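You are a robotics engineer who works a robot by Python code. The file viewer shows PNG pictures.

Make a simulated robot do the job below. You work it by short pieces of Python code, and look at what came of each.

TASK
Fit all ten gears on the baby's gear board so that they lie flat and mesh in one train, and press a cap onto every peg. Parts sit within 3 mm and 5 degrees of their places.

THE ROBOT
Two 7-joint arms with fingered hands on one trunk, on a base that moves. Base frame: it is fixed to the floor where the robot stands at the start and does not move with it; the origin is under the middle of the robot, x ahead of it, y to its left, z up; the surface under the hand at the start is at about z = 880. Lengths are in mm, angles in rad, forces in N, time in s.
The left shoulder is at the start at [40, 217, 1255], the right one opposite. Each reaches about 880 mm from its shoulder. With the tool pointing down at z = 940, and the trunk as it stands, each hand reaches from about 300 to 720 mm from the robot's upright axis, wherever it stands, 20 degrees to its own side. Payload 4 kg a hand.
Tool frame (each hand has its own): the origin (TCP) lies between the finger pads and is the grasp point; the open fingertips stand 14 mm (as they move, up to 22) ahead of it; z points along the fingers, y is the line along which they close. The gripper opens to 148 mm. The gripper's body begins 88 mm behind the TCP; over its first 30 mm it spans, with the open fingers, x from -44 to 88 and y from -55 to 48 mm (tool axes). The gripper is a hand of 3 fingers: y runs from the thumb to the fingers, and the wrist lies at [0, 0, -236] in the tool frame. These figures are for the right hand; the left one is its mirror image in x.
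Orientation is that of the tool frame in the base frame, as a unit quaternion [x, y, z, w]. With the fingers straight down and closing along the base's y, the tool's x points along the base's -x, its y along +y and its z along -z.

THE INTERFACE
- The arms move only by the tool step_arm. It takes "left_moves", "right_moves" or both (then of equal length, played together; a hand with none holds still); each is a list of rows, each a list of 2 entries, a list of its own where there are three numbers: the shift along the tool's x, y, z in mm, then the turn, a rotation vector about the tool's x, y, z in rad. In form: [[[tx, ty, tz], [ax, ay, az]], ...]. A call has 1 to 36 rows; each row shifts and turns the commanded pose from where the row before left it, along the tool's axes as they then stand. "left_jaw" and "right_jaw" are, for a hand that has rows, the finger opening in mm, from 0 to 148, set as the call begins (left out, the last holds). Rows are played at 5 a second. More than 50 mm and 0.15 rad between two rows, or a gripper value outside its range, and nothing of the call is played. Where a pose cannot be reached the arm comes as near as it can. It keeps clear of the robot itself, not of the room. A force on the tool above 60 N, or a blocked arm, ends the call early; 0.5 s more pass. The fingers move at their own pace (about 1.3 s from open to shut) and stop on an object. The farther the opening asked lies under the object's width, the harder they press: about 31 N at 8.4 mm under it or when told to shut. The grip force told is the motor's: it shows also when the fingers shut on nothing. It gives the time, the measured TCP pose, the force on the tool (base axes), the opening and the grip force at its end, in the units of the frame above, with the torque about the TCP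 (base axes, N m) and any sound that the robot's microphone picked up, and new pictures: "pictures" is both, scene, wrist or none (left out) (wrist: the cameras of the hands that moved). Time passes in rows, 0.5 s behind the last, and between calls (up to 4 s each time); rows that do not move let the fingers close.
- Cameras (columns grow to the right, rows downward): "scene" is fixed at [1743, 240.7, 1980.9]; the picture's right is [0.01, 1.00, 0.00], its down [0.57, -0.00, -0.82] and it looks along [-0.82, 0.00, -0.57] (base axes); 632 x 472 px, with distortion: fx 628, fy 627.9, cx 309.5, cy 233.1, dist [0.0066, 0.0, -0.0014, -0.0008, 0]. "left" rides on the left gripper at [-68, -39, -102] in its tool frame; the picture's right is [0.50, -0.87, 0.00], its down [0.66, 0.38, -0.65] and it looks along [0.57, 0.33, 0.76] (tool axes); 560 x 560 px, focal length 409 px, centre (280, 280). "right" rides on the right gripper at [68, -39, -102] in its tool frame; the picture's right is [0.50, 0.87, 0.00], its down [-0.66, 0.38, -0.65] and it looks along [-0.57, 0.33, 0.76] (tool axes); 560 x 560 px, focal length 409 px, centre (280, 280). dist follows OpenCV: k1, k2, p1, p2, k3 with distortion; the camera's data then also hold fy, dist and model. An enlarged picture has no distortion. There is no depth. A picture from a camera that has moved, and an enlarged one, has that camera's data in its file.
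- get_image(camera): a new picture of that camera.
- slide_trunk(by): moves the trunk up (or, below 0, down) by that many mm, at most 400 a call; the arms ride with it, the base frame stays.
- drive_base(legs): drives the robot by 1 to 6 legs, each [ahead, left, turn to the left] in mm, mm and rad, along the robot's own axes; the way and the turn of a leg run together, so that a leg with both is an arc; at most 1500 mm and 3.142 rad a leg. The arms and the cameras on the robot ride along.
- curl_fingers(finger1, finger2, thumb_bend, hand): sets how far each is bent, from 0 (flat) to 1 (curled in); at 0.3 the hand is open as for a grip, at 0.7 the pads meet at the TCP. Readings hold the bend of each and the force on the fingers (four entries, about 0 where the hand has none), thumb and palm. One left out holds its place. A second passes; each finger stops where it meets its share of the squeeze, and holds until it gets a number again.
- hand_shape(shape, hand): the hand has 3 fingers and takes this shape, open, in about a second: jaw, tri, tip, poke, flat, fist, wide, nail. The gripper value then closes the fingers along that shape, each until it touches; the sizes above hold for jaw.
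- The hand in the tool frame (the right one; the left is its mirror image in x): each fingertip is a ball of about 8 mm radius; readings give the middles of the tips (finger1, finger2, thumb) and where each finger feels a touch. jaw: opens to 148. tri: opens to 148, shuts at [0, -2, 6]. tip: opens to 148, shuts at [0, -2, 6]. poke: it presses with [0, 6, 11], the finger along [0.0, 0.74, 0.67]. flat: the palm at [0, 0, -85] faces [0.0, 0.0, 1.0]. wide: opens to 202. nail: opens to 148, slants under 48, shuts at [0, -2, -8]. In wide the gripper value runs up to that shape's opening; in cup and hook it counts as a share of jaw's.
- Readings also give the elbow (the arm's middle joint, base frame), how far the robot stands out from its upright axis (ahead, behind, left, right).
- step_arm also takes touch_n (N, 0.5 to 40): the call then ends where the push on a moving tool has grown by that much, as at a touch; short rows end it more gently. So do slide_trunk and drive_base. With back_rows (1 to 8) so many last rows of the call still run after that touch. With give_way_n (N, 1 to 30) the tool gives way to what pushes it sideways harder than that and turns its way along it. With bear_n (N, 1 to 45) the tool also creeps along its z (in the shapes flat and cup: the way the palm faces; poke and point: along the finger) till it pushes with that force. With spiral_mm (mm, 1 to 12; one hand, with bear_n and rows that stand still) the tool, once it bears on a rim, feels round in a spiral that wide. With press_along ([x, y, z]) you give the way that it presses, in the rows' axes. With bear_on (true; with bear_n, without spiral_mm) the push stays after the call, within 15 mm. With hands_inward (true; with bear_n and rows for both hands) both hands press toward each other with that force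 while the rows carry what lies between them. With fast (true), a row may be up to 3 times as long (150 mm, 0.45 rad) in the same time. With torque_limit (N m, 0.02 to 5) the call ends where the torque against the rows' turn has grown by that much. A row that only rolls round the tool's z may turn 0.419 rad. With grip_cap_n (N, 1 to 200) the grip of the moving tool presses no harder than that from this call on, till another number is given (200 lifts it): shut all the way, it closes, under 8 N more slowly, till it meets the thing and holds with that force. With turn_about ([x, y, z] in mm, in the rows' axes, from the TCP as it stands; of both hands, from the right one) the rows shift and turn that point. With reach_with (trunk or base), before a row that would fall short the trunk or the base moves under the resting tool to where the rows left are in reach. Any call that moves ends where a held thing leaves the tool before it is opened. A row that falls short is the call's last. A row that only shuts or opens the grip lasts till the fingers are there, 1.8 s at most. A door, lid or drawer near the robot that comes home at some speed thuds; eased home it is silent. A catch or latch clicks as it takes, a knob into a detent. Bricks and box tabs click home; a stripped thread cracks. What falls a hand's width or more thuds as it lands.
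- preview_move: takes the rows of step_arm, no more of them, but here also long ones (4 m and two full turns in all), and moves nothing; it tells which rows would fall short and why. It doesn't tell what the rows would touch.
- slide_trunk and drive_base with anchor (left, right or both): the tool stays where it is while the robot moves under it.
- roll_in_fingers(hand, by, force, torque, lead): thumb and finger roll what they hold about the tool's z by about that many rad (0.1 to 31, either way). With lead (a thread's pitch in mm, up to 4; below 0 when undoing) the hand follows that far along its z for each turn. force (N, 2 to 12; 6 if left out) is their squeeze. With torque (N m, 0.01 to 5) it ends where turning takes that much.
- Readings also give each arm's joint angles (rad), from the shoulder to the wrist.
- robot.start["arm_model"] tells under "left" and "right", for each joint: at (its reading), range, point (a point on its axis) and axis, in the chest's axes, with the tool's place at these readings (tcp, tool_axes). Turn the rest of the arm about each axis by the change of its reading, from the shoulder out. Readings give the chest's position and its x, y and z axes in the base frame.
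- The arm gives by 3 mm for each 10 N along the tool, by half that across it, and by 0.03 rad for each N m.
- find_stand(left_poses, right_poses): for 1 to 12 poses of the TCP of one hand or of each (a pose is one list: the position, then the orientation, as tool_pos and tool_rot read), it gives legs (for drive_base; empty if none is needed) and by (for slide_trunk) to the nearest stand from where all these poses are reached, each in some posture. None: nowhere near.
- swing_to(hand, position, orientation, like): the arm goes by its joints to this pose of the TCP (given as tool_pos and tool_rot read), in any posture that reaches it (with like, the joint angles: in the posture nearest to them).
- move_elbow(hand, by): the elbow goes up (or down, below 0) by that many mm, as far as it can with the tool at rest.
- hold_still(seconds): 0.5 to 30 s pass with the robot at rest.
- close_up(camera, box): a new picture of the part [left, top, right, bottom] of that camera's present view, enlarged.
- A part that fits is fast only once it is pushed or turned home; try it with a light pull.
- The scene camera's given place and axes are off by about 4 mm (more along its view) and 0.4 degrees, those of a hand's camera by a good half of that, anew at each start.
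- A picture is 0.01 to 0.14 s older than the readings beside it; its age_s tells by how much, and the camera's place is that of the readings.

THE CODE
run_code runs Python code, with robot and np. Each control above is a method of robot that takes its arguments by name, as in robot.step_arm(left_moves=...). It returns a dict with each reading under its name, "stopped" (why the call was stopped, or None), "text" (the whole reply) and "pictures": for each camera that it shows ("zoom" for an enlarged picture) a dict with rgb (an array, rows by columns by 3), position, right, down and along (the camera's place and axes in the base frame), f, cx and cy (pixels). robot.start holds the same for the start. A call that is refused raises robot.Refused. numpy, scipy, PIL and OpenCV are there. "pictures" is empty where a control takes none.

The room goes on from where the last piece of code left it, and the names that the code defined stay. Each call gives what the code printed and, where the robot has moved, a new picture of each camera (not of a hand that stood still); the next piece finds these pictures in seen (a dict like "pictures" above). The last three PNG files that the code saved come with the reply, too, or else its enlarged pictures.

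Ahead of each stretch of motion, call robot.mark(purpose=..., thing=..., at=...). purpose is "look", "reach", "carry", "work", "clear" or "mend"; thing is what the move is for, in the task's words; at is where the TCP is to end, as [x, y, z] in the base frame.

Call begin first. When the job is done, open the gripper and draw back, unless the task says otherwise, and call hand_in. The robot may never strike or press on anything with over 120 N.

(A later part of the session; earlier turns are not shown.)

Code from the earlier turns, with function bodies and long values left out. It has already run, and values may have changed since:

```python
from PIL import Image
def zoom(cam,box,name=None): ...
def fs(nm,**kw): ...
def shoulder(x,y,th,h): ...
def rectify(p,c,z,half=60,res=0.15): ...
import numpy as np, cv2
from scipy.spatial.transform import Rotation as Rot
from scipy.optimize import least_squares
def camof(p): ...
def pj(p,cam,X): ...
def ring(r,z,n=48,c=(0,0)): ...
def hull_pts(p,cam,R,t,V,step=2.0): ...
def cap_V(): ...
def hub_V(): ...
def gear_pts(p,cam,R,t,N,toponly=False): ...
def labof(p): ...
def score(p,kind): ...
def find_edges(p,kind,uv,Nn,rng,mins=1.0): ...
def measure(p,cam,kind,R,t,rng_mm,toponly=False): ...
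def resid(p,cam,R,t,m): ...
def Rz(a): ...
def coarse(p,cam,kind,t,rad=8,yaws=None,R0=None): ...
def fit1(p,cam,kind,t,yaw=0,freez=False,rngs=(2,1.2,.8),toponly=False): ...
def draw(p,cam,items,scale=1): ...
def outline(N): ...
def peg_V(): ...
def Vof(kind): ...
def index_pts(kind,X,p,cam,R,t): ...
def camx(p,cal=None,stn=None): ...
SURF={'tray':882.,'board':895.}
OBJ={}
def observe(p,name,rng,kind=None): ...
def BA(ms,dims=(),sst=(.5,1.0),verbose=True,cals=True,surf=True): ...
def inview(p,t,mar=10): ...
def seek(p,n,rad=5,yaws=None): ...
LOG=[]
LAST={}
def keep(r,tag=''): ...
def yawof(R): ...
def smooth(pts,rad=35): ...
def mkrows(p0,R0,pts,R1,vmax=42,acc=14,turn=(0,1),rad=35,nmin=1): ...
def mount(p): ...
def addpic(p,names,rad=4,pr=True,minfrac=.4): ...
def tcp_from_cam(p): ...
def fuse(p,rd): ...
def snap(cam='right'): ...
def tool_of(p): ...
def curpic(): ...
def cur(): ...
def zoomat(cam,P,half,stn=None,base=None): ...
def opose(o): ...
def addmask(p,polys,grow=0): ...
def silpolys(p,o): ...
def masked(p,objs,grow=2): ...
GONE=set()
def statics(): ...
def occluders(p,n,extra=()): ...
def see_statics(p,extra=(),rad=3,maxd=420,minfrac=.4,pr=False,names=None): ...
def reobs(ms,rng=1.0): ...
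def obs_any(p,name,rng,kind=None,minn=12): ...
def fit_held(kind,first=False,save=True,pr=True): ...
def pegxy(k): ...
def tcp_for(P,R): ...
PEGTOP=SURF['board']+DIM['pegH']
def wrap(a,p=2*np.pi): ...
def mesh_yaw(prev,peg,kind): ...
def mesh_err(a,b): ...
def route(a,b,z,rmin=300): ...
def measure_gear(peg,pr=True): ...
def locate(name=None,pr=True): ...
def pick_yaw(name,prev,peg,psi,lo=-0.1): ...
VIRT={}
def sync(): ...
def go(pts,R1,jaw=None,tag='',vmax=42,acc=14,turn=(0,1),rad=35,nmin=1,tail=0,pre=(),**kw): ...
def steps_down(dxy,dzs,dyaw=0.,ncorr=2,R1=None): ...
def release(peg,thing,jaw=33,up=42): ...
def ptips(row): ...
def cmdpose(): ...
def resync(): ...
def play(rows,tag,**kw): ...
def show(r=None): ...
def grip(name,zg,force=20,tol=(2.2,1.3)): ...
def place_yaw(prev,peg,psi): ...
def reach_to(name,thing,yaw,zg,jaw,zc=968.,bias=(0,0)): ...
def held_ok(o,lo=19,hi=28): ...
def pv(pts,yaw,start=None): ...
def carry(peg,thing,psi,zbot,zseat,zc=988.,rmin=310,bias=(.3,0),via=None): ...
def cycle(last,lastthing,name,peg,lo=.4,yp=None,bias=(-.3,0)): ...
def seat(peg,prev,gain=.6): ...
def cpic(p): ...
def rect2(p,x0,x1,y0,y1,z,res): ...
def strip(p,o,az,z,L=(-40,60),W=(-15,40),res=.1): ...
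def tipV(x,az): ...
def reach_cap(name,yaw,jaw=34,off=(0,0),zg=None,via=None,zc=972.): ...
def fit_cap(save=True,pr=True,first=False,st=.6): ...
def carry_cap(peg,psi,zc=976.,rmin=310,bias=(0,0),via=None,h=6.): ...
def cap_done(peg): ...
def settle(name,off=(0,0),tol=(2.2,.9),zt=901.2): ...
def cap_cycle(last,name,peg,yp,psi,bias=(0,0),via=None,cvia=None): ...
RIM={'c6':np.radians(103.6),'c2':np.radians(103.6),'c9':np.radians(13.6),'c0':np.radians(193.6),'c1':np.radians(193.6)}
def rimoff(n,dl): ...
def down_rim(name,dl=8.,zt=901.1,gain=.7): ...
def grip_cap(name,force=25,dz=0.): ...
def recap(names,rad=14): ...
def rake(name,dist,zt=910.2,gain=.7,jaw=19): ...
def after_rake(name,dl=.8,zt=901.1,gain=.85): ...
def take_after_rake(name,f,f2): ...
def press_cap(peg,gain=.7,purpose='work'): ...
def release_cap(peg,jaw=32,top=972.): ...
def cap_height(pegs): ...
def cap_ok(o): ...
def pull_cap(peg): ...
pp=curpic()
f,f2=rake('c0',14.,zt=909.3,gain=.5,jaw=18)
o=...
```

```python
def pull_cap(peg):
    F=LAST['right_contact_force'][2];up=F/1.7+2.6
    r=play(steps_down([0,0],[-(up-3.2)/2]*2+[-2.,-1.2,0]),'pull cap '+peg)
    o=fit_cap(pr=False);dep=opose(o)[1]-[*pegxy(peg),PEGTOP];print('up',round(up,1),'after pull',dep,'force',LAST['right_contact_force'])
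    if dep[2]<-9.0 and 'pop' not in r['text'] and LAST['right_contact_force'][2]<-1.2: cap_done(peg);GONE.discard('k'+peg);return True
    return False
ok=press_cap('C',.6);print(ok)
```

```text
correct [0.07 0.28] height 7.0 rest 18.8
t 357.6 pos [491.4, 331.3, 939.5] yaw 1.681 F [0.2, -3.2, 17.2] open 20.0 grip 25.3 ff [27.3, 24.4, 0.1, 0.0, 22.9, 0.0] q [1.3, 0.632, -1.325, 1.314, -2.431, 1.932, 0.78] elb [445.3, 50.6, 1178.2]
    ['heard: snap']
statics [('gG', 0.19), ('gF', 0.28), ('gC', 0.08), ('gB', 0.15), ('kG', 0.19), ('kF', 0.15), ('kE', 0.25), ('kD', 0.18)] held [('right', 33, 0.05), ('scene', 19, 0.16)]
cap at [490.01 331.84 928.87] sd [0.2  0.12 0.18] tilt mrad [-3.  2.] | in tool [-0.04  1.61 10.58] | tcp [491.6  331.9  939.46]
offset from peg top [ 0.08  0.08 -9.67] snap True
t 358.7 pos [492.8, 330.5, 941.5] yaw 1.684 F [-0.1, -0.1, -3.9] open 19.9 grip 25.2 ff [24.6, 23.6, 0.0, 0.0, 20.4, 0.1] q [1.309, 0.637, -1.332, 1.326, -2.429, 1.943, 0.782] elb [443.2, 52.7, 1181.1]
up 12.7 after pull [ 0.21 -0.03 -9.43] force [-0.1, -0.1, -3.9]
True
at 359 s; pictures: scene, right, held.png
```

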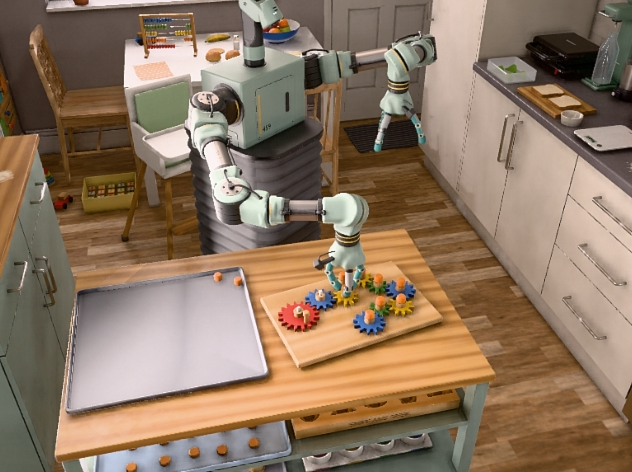

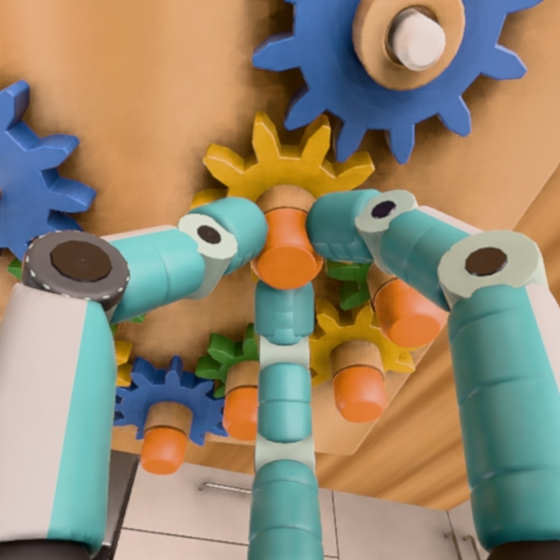

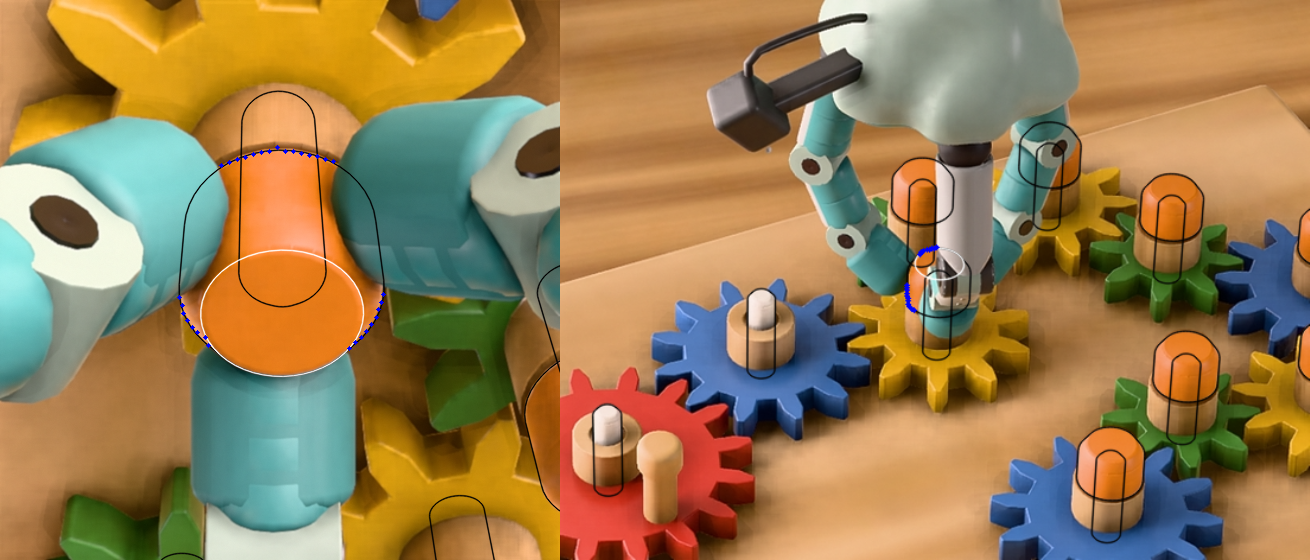

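```python
r=release_cap('C')
if 'pop' not in r['text']:
    recap(['c1','c2'],3)
    o=OBJ['c1'];off=rimoff('c1',.4)
    r=reach_cap('c1',np.radians(103.6),jaw=31,off=off,via=[[o['x']+off[0],o['y']+off[1],955.]])
    cap_height('CD')
```

```text
t 361.7 pos [491.6, 331.5, 972.2] yaw 1.684 F [0.4, 0.6, -0.2] open 31.4 grip 0.0 ff [0.0, 0.1, 0.0, 0.0, 0.1, 0.1] q [1.372, 0.648, -1.344, 1.346, -2.414, 1.998, 0.766] elb [450.3, 52.0, 1197.9]
c1 moved [0.1 0. ] now [384.4 -15.1] rms 0.2 82 82
c2 moved [0. 0.] now [404.1  42.4] rms 0.12 81 81
t 365.4 pos [386.2, -15.0, 904.0] yaw 1.805 F [0.0, -0.1, -0.5] open 31.4 grip 0.1 ff [0.1, 0.0, 0.1, 0.0, 0.1, 0.1] q [0.878, 1.6, -1.375, 2.382, -2.351, 1.445, 1.061] elb [391.2, -276.7, 1246.2]
seen [('c1', 0.08)] tcp [385.58 -15.29 902.58] stn [ 0.11  0.24 -1.1  -0.16 -0.32 -0.09]
   part - tcp [-1.23  0.23]
   actual-cmd [ 0.84 -0.32  0.98]
cap depth on peg {'C': (-9.59, -0.03, 77), 'D': (-9.54, -0.19, 62)}
at 365 s; pictures: scene, right, 796_zoom.png, 801_zoom.png, 802_zoom.png
```

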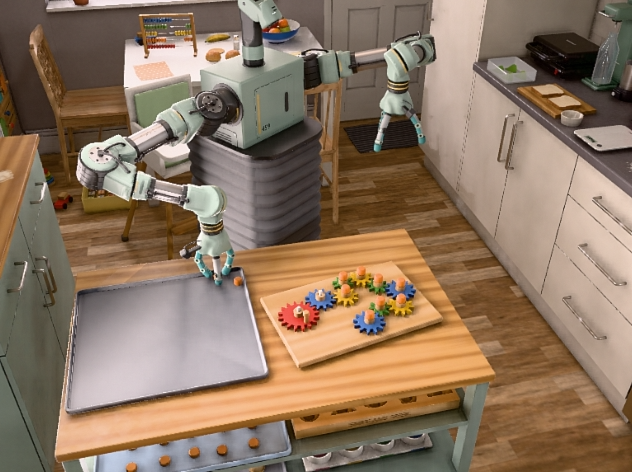

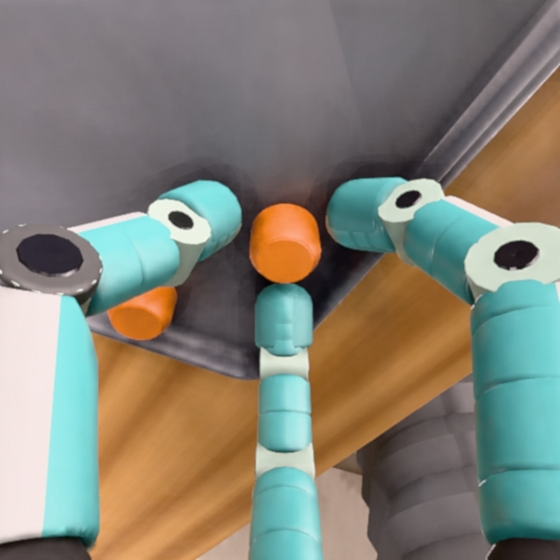

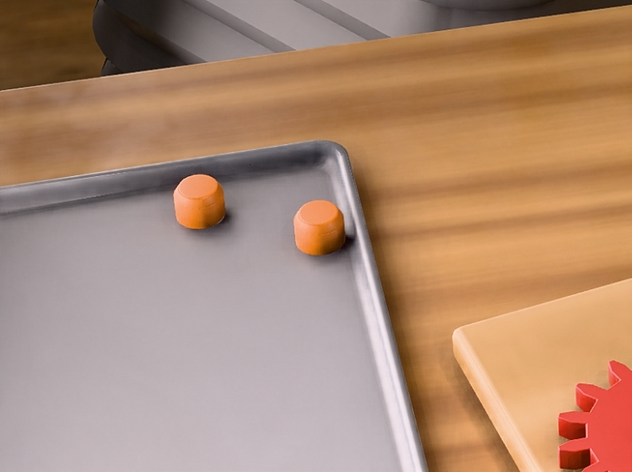

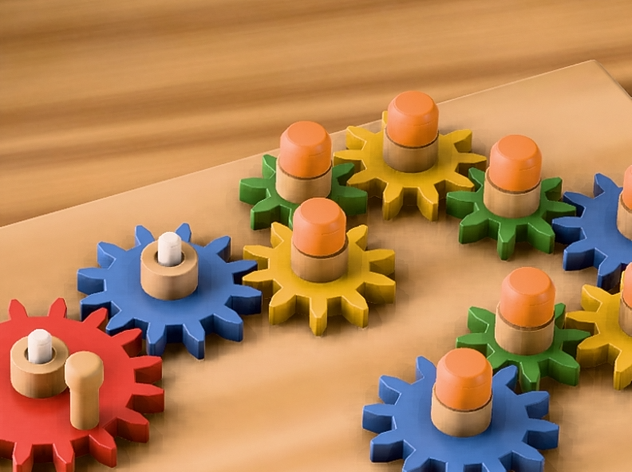

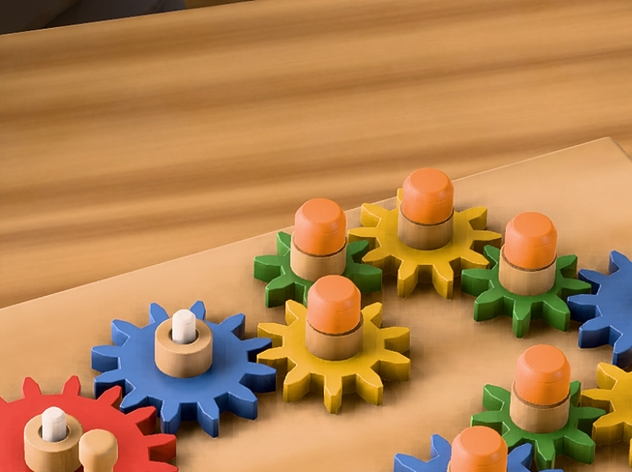

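```python
play(steps_down([-.6,0],[1.5],ncorr=1),'settle c1');locate('c1')
o=grip_cap('c1')
if cap_ok(o):
    o=carry_cap('A',np.radians(70),bias=(.2,.3),h=7.,zc=978.,via=[[VIRT['p'][0],VIRT['p'][1],950.],[VIRT['p'][0]+55,VIRT['p'][1]+70,978.]])
```

```text
t 366.0 pos [385.6, -15.7, 901.2] yaw 1.805 F [0.2, 1.0, 0.5] open 31.4 grip 0.1 ff [0.1, 0.0, 0.0, 0.0, 0.1, 0.0] q [0.874, 1.593, -1.379, 2.381, -2.358, 1.443, 1.068] elb [391.4, -275.2, 1243.8]
seen [('c1', 0.09)] tcp [384.76 -13.87 900.14] stn [ 0.04  1.4  -0.57  0.53 -0.15 -0.36]
   part - tcp [-0.41 -1.19]
t 367.4 pos [385.5, -15.9, 901.2] yaw 1.805 F [-0.6, -0.4, 0.2] open 19.1 grip 24.9 ff [22.4, 22.0, 0.0, 0.1, 22.2, 0.0] q [0.874, 1.593, -1.379, 2.381, -2.358, 1.443, 1.068] elb [391.4, -275.2, 1243.8]
   tips [[14.9, 8.9, 6.1], [-14.0, 7.8, 5.4], [0.4, -12.9, 5.3]] [[10.7, 7.3, 4.6], [-10.1, 5.8, 5.3], [-0.4, -8.5, 4.7]]
   before [ 1.08  0.65 11.94]
statics [] held [('right', 28, 0.03)]
cap at [382.56 -17.1  889.32] sd [0.82 0.81 0.76] tilt mrad [ 0. -2.] | in tool [ 1.03  2.36 11.22] | tcp [384.65 -15.56 900.53]
t 370.4 pos [566.9, 213.5, 956.9] yaw 1.223 F [0.8, -0.3, -0.2] open 18.8 grip 25.3 ff [22.9, 22.8, 0.1, 0.0, 20.8, 0.0] q [1.251, 0.915, -1.225, 1.398, -2.431, 1.983, 1.0] elb [462.9, -52.3, 1188.9]
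statics [('gJ', 0.2), ('gG', 0.4), ('gC', 0.1), ('gB', 0.2), ('gA', 0.11), ('kJ', 0.27), ('kG', 0.38), ('kF', 0.22), ('kC', 0.44)] held [('right', 23, 0.06), ('scene', 14, 0.02)]
cap at [563.71 213.4  944.66] sd [0.2  0.2  0.19] tilt mrad [-2. -6.] | in tool [ 0.3   2.81 12.24] | tcp [566.46 212.74 956.91]
offset from peg top [0.89 2.37 6.12] actual-cmd [0.88 1.24 0.14]
at 370 s; pictures: scene, right, held.png
```

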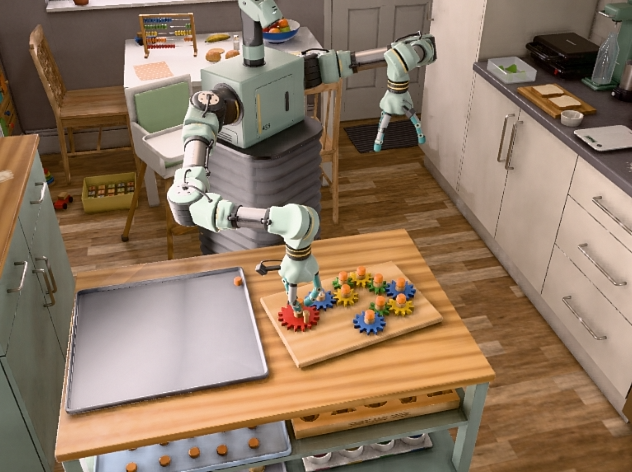

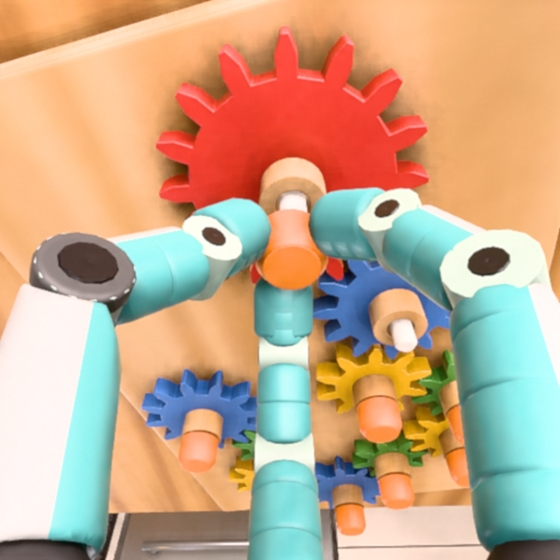

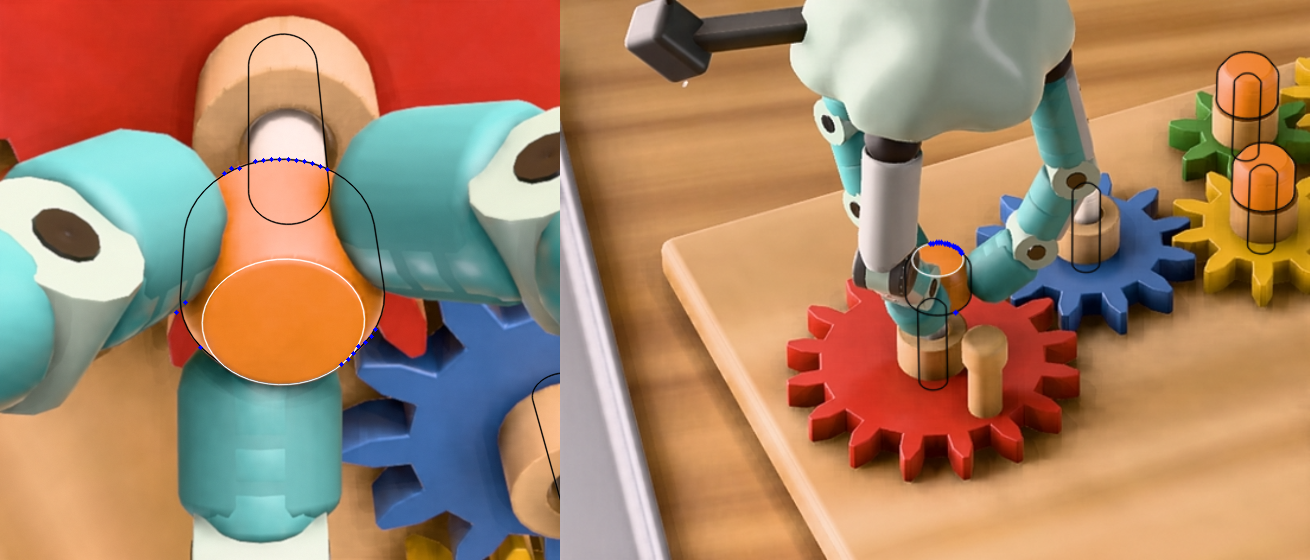

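```python
ok=press_cap('A',.75);print(ok)
```

```text
correct [-0.67 -1.78] height 6.1 rest 19.2
t 373.4 pos [565.7, 210.1, 940.0] yaw 1.221 F [0.7, -1.5, 16.4] open 19.3 grip 25.4 ff [27.7, 26.6, 0.1, 0.0, 24.0, 0.0] q [1.206, 0.915, -1.211, 1.391, -2.429, 1.934, 1.018] elb [459.7, -54.6, 1179.0]
    ['heard: snap']
statics [('gJ', 0.19), ('gC', 0.08), ('gB', 0.23), ('gA', 0.14), ('kJ', 0.26), ('kG', 0.46), ('kF', 0.19), ('kC', 0.49)] held [('right', 26, 0.14), ('scene', 24, 0.44)]
cap at [562.86 210.08 927.53] sd [0.2  0.15 0.19] tilt mrad [ 1. -3.] | in tool [ 1.36  2.44 11.79] | tcp [565.57 210.45 939.33]
offset from peg top [  0.04  -0.95 -11.01] snap True
t 374.4 pos [565.4, 210.2, 941.7] yaw 1.227 F [1.8, 1.8, -3.3] open 19.2 grip 24.7 ff [24.2, 24.7, 0.1, 0.1, 21.0, 0.1] q [1.215, 0.918, -1.218, 1.405, -2.429, 1.948, 1.019] elb [459.3, -55.4, 1181.2]
up 12.2 after pull [ 0.56 -0.15 -9.31] force [1.8, 1.8, -3.3]
True
at 374 s; pictures: scene, right, held.png
```

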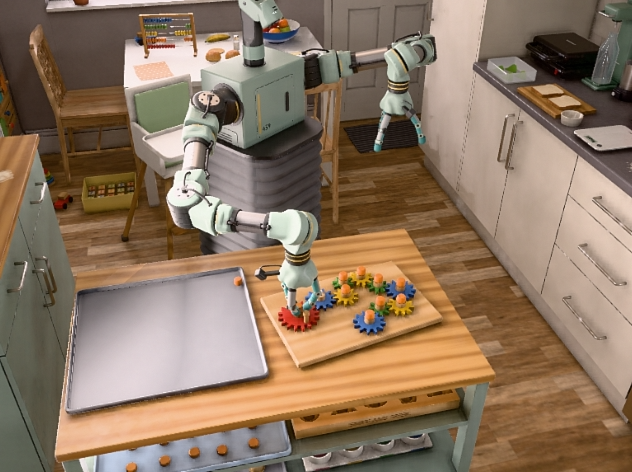

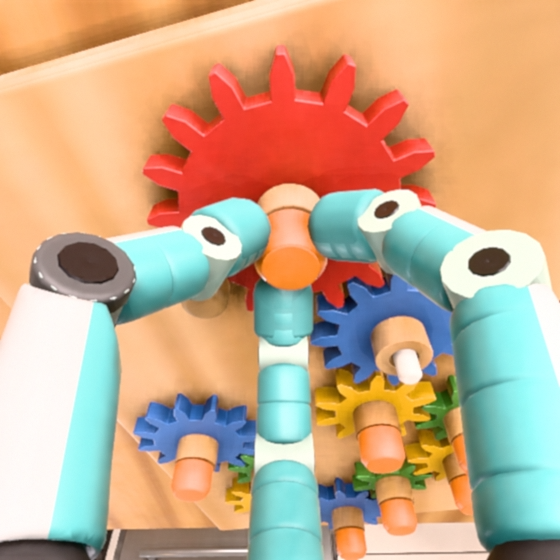

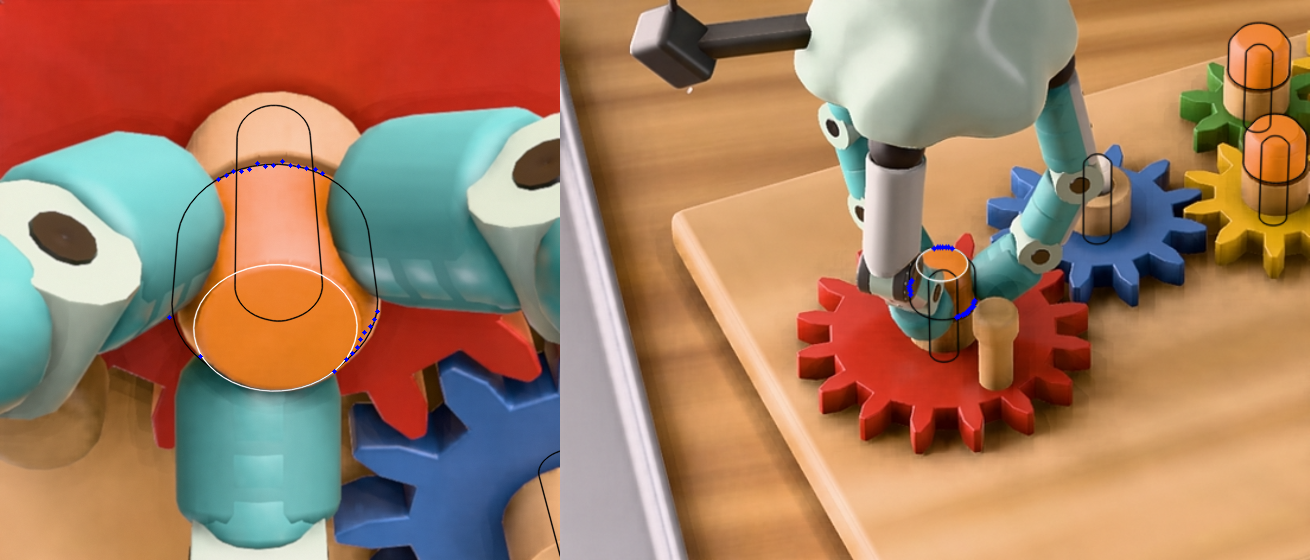

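```python
r=release_cap('A')
if 'pop' not in r['text']:
    recap(['c2'],3)
    o=OBJ['c2'];r=reach_cap('c2',np.radians(133.6),jaw=18,zg=920.,via=[[o['x']+40,o['y']+42,970.],[o['x'],o['y'],948.]])
    cap_height('AC')
```

```text
t 376.7 pos [565.6, 210.2, 973.0] yaw 1.227 F [0.1, -0.1, 0.2] open 32.1 grip 0.0 ff [0.0, 0.1, 0.0, 0.1, 0.0, 0.0] q [1.283, 0.93, -1.236, 1.422, -2.428, 2.014, 0.995] elb [461.8, -53.2, 1197.0]
c2 moved [-0. -0.] now [404.   42.3] rms 0.12 81 81
t 379.8 pos [404.9, 43.7, 919.9] yaw 2.33 F [0.3, 0.2, -0.4] open 18.1 grip 0.1 ff [0.0, 0.1, 0.0, 0.1, 0.0, 0.1] q [1.023, 1.436, -1.354, 2.297, -2.339, 1.639, 0.49] elb [418.4, -232.3, 1218.5]
seen [('c2', 0.05)] tcp [404.35  43.11 919.96] stn [ 0.1  -0.4   0.28 -0.22 -0.    0.13]
   part - tcp [-0.32 -0.77]
   actual-cmd [ 0.32  0.77 -0.04]
cap depth on peg {'A': (-9.65, -0.12, 42), 'C': (-9.6, -0.02, 79)}
at 380 s; pictures: scene, right, 831_zoom.png, 836_zoom.png, 837_zoom.png
```

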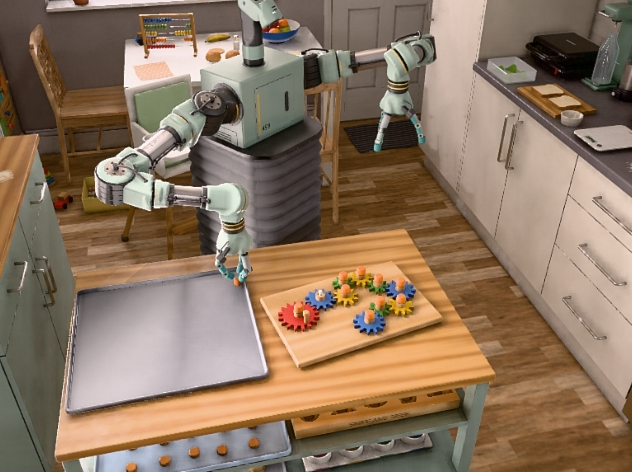

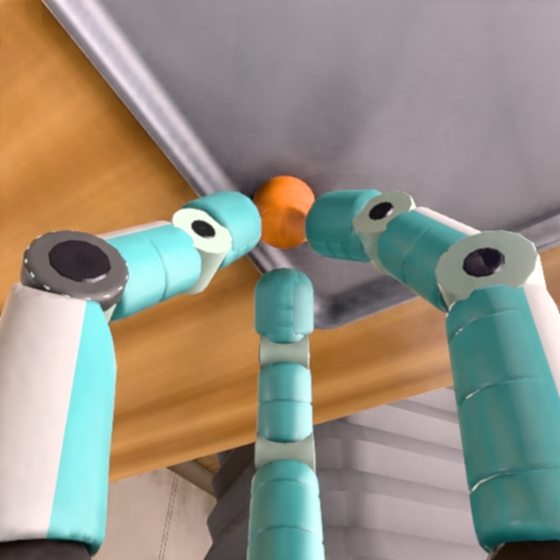

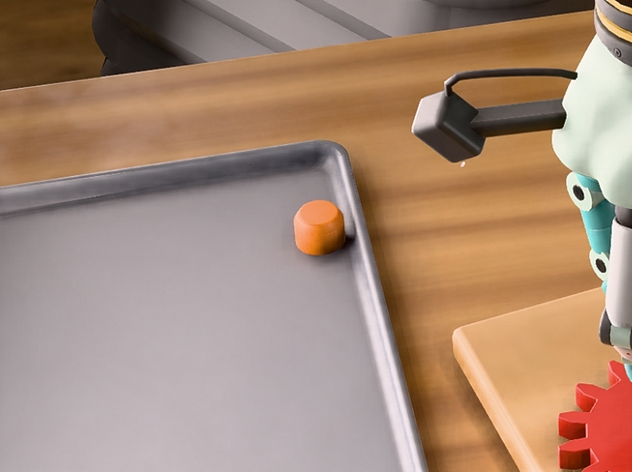

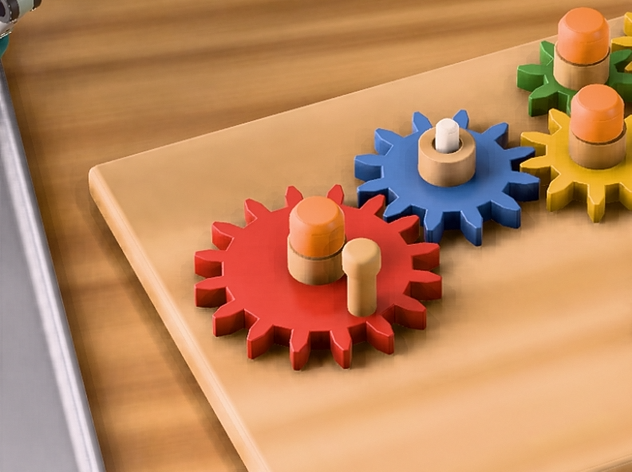

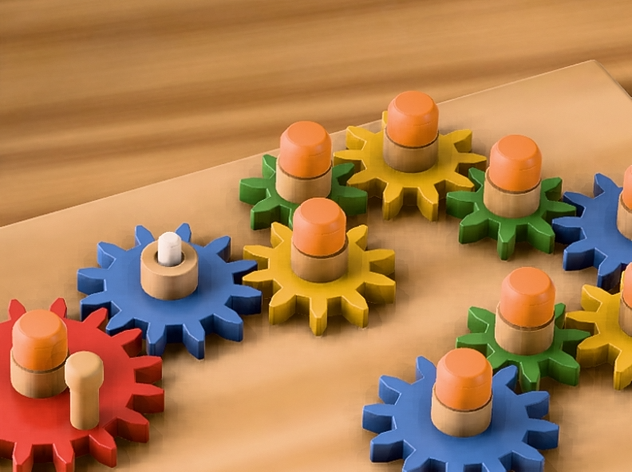

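```python
robot.mark(purpose='work',thing='cap',at=[*map(float,pegxy('c2')+rimoff('c2',13)),909.])
f,f2=rake('c2',13.,zt=909.3,gain=.5,jaw=18)
```

```text
t 382.3 pos [407.9, 28.6, 911.0] yaw 2.33 F [0.4, -0.6, 0.0] open 18.1 grip 0.1 ff [0.1, 0.0, 0.1, 0.1, 0.0, 0.1] q [0.984, 1.471, -1.367, 2.288, -2.335, 1.574, 0.485] elb [410.3, -242.4, 1224.5]
tcp [407.28  29.1  910.84] cap (scene) [406.57  31.26 887.  ] 30 (hand) [405.88  31.44 887.  ] 42 slid 11.021648343894555
at 382 s; pictures: scene, right, a.png
```

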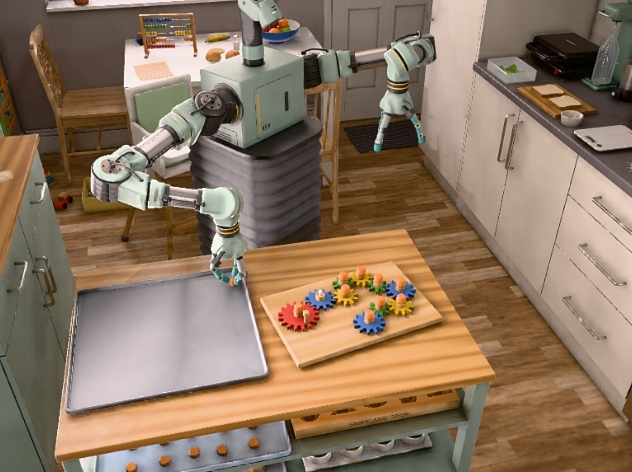

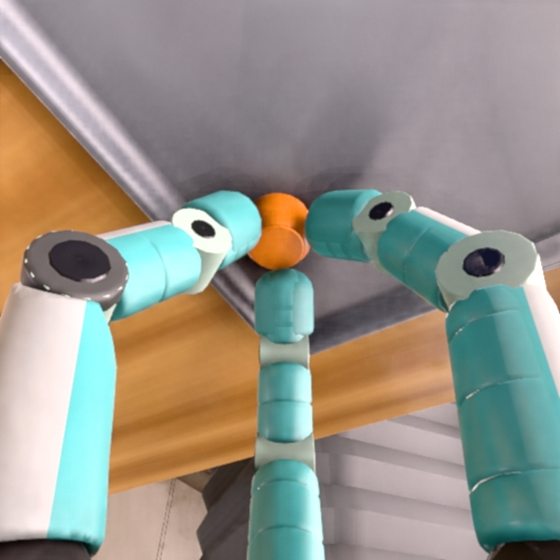

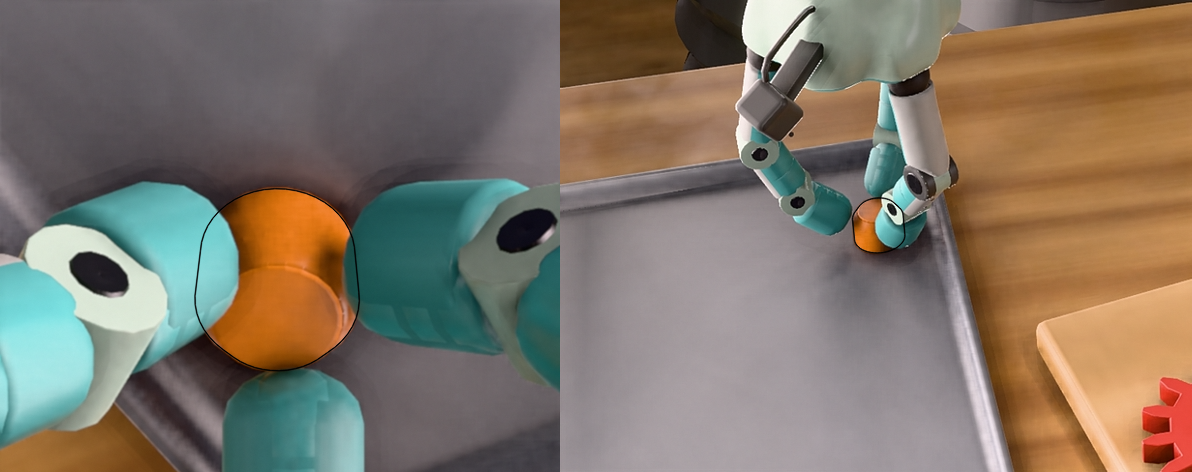

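```python
if take_after_rake('c2',f,f2):
    o=carry_cap('B',np.radians(128),bias=(.2,0),h=7.,via=[[VIRT['p'][0],VIRT['p'][1],950.],[VIRT['p'][0]+32,VIRT['p'][1]+80,976.]])
```

```text
t 384.3 pos [406.8, 31.4, 900.5] yaw 2.33 F [-0.3, -0.1, -0.3] open 31.7 grip 0.1 ff [0.1, 0.0, 0.0, 0.1, 0.0, 0.0] q [0.965, 1.457, -1.375, 2.278, -2.351, 1.553, 0.503] elb [410.6, -241.3, 1220.7]
seen [('c2', 0.09)] tcp [406.    31.19 900.24] stn [-0.27  0.44 -0.2   0.2   0.08 -0.13]
   part - tcp [0.23 0.16]
t 385.7 pos [406.9, 31.2, 900.5] yaw 2.33 F [-0.8, 0.2, -0.1] open 19.0 grip 24.5 ff [22.1, 21.9, 0.0, 0.0, 22.8, 0.1] q [0.965, 1.457, -1.375, 2.278, -2.351, 1.552, 0.503] elb [410.6, -241.3, 1220.7]
   tips [[13.5, 9.1, 5.6], [-14.1, 8.0, 5.0], [0.3, -15.1, 4.2]] [[11.2, 5.9, 4.6], [-9.5, 6.4, 5.4], [1.3, -10.4, 5.7]]
   before [ 0.08 -0.27 12.04]
statics [] held [('right', 30, 0.03), ('scene', 25, 0.05)]
cap at [406.05  29.04 888.45] sd [0.66 0.25 0.52] tilt mrad [-1. 10.] | in tool [ 0.62  1.36 11.73] | tcp [406.62  30.4  900.19]
t 388.4 pos [500.8, 268.2, 959.6] yaw 2.233 F [0.8, -0.4, 1.0] open 19.1 grip 24.3 ff [22.8, 20.7, 0.1, 0.0, 23.6, 0.0] q [1.344, 0.822, -1.375, 1.529, -2.36, 1.936, 0.26] elb [461.6, -11.4, 1196.9]
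statics [('gE', 0.18), ('gB', 0.16), ('kE', 0.15), ('kD', 0.16)] held [('right', 31, 0.05), ('scene', 24, 0.05)]
cap at [499.79 267.11 945.96] sd [0.26 0.17 0.25] tilt mrad [1. 2.] | in tool [-0.01  1.66 12.69] | tcp [501.09 268.13 958.64]
offset from peg top [-0.02  0.53  7.41] actual-cmd [0.39 0.23 1.37]
at 388 s; pictures: scene, right, held.png
```

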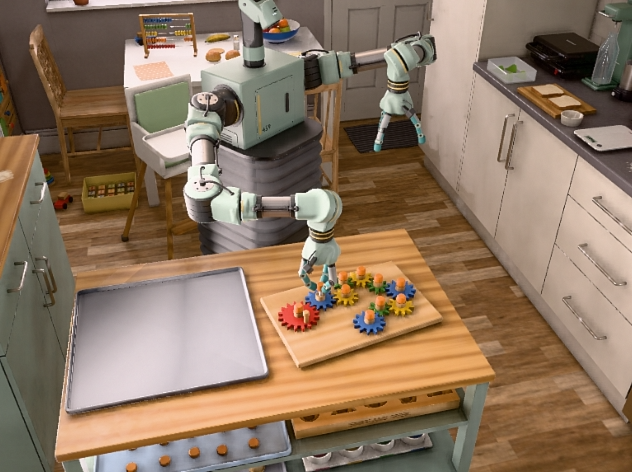

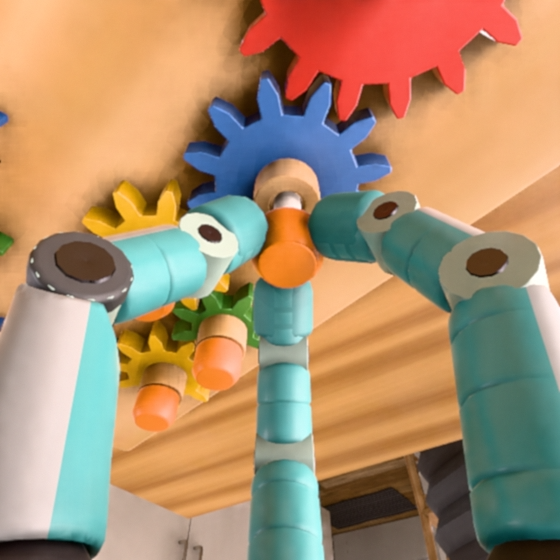

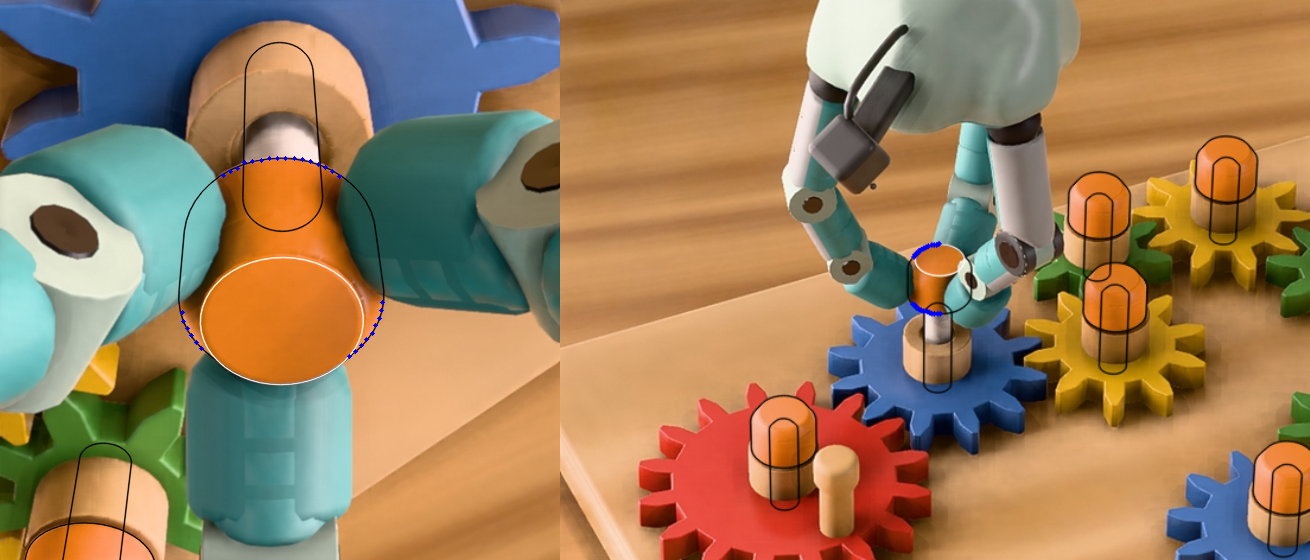

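```python
ok=press_cap('B',.5);print(ok)
```

```text
correct [ 0.01 -0.27] height 7.4 rest 18.0
t 391.4 pos [500.7, 267.5, 939.2] yaw 2.23 F [-0.9, -2.9, 16.8] open 19.4 grip 25.6 ff [28.5, 22.0, 0.0, 0.1, 26.5, 0.0] q [1.302, 0.813, -1.37, 1.51, -2.367, 1.888, 0.274] elb [459.6, -13.1, 1183.7]
    ['heard: snap']
statics [('gD', 0.26), ('gB', 0.14), ('kE', 0.1), ('kD', 0.16)] held [('right', 32, 0.06), ('scene', 21, 0.04)]
cap at [499.91 266.59 928.82] sd [0.25 0.17 0.25] tilt mrad [-4. -4.] | in tool [ 0.9   1.79 10.78] | tcp [500.71 268.34 939.62]
offset from peg top [ 0.1   0.01 -9.72] snap True
t 392.5 pos [501.6, 268.1, 941.5] yaw 2.237 F [-0.1, 0.4, -4.7] open 19.5 grip 25.1 ff [23.5, 20.0, 0.0, 0.0, 25.6, 0.0] q [1.311, 0.82, -1.374, 1.524, -2.363, 1.899, 0.272] elb [462.3, -12.8, 1187.1]
up 12.5 after pull [ 0.16  0.04 -9.68] force [-0.1, 0.4, -4.7]
True
at 393 s; pictures: scene, right, held.png
```

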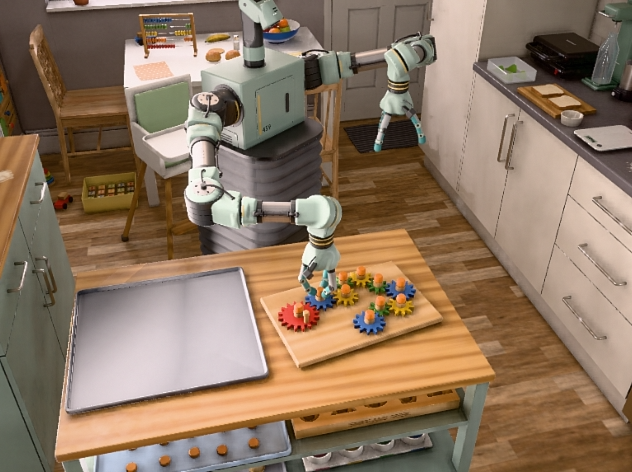

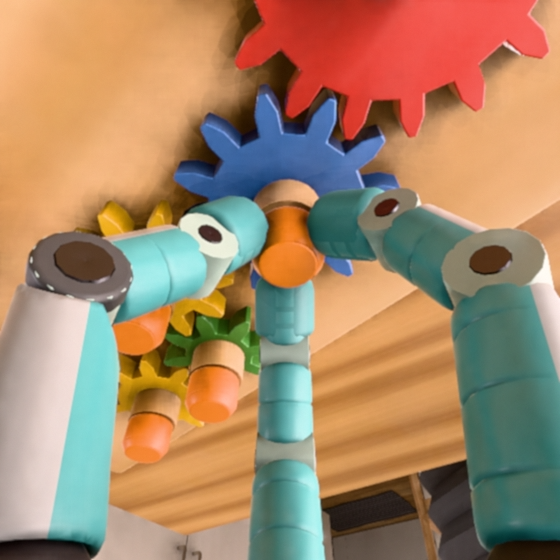

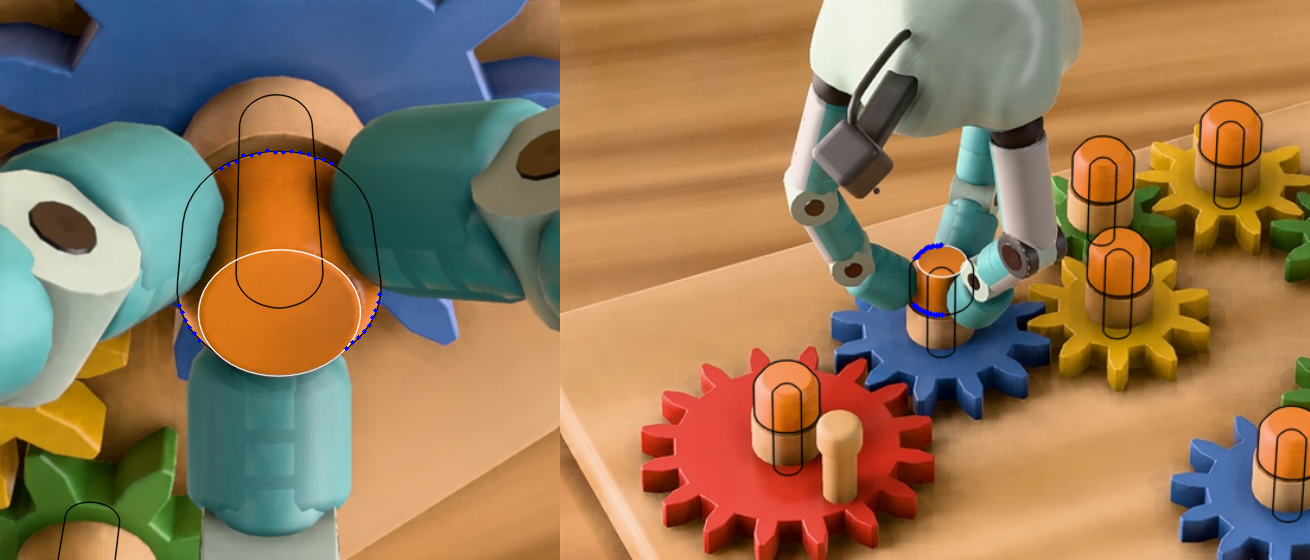

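```python
r=release_cap('B',top=980.)
p0=VIRT['p'];T=[440.,130.,1100.]
robot.mark(purpose='clear',thing='gear board',at=T)
r=go([[p0[0],p0[1],1030.],T],VIRT['R'],jaw=148,tag='draw back',rad=45,acc=12)
print([(t,l) for t,r in LOG for l in r['text'].split('\n') if 'heard' in l])
cap_height('ABCDEFGHIJ')
sp=snap('scene');ch='ABCDEFGHIJ'
for k in ch:
    measure_gear(k,pr=False);o=OBJ['g'+k];zs=zoomat('scene',opose(o)[1],100,base=sp);cam=camx(zs)
    m=measure(zs,cam,o['kind'],*opose(o),1.0)
    s=least_squares(lambda x:resid(zs,cam,Rot.from_rotvec([x[2],x[3],0]).as_matrix()@Rz(o['yaw']),np.r_[pegxy(k)+[0,x[1]],SURF['board']+x[0]],m),np.zeros(4),loss='soft_l1',f_scale=.2)
    print(k,o['kind'],'off peg',(np.array([o['x'],o['y']])-pegxy(k)).round(2),'height if centred',round(s.x[0],2),'tilt deg',np.degrees(s.x[2:]).round(1))
print('tooth off gap middle, mm',{a+b:round(float(mesh_err(a,b)),2) for a,b in zip(ch,ch[1:])})
p=zoom('scene',[268,250,432,372]);p['cam']='scene';p['stn']=None
Image.fromarray(cv2.resize(p['rgb'],None,fx=2,fy=2,interpolation=cv2.INTER_CUBIC)).save('a.png')
Image.fromarray(rect2(p,360.,650.,140.,540.,SURF['board']+10.6,.35)).save('b.png')
```

```text
t 395.2 pos [499.9, 267.3, 980.8] yaw 2.237 F [-0.6, 0.2, 0.1] open 33.1 grip 0.1 ff [0.1, 0.0, 0.0, 0.0, 0.0, 0.0] q [1.395, 0.831, -1.388, 1.545, -2.346, 1.974, 0.248] elb [464.5, -12.8, 1209.2]
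t 397.5 pos [440.5, 129.9, 1101.4] yaw 2.235 F [0.5, 0.7, -0.7] open 147.1 grip 0.1 ff [0.0, 0.0, 0.0, 0.1, 0.0, 0.0] q [1.644, 1.194, -1.354, 2.065, -2.236, 2.267, 0.271] elb [455.2, -146.3, 1269.4]
[('press cap J', 'heard: snap'), ('press cap H', 'heard: snap'), ('press cap I', 'heard: snap'), ('press cap G', 'heard: snap'), ('press cap F', 'heard: snap'), ('release cap F', 'heard: pop'), ('press cap E', 'heard: snap'), ('press cap F', 'heard: snap'), ('press cap D', 'heard: snap'), ('press cap C', 'heard: snap'), ('press cap A', 'heard: snap'), ('press cap B', 'heard: snap')]
cap depth on peg {'A': (-9.66, -0.08, 43), 'B': (-9.75, -0.09, 74), 'C': (-9.61, -0.03, 78), 'D': (-9.56, -0.21, 63), 'E': (-9.56, -0.2, 74), 'F': (-9.57, -0.17, 78), 'G': (-9.59, 0.13, 79), 'H': (-9.68, -0.08, 82), 'I': (-9.6, -0.12, 78), 'J': (-9.73, -0.07, 74)}
A red off peg [-0.13 -0.18] height if centred 0.09 tilt deg [ 0.  -0.3]
B blue off peg [ 0.61 -0.16] height if centred -0.58 tilt deg [-0.1 -0.6]
C yellow off peg [-0.11  0.62] height if centred 0.03 tilt deg [-0.  -0.4]
D green off peg [-0.28 -0.57] height if centred 0.21 tilt deg [-0.1 -1.1]
E yellow off peg [-0.66 -0.4 ] height if centred 0.49 tilt deg [-0.  -0.3]
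F green off peg [-0.32 -0.68] height if centred 0.19 tilt deg [-0.2 -0.8]
G blue off peg [ 0.43 -0.44] height if centred -0.4 tilt deg [-0.1 -0.5]
H yellow off peg [-0.37  0.23] height if centred 0.29 tilt deg [-0.1 -0.4]
I green off peg [ 0.45 -0.33] height if centred -0.52 tilt deg [-0.  -0.7]
J blue off peg [-0.65 -0.18] height if centred 0.55 tilt deg [-0.1 -0.4]
tooth off gap middle, mm {'AB': -0.85, 'BC': 0.3, 'CD': 0.29, 'DE': 0.34, 'EF': -0.07, 'FG': 0.13, 'GH': -0.71, 'HI': -2.04, 'IJ': 0.45}
at 398 s; pictures: scene, right, a.png, b.png
```

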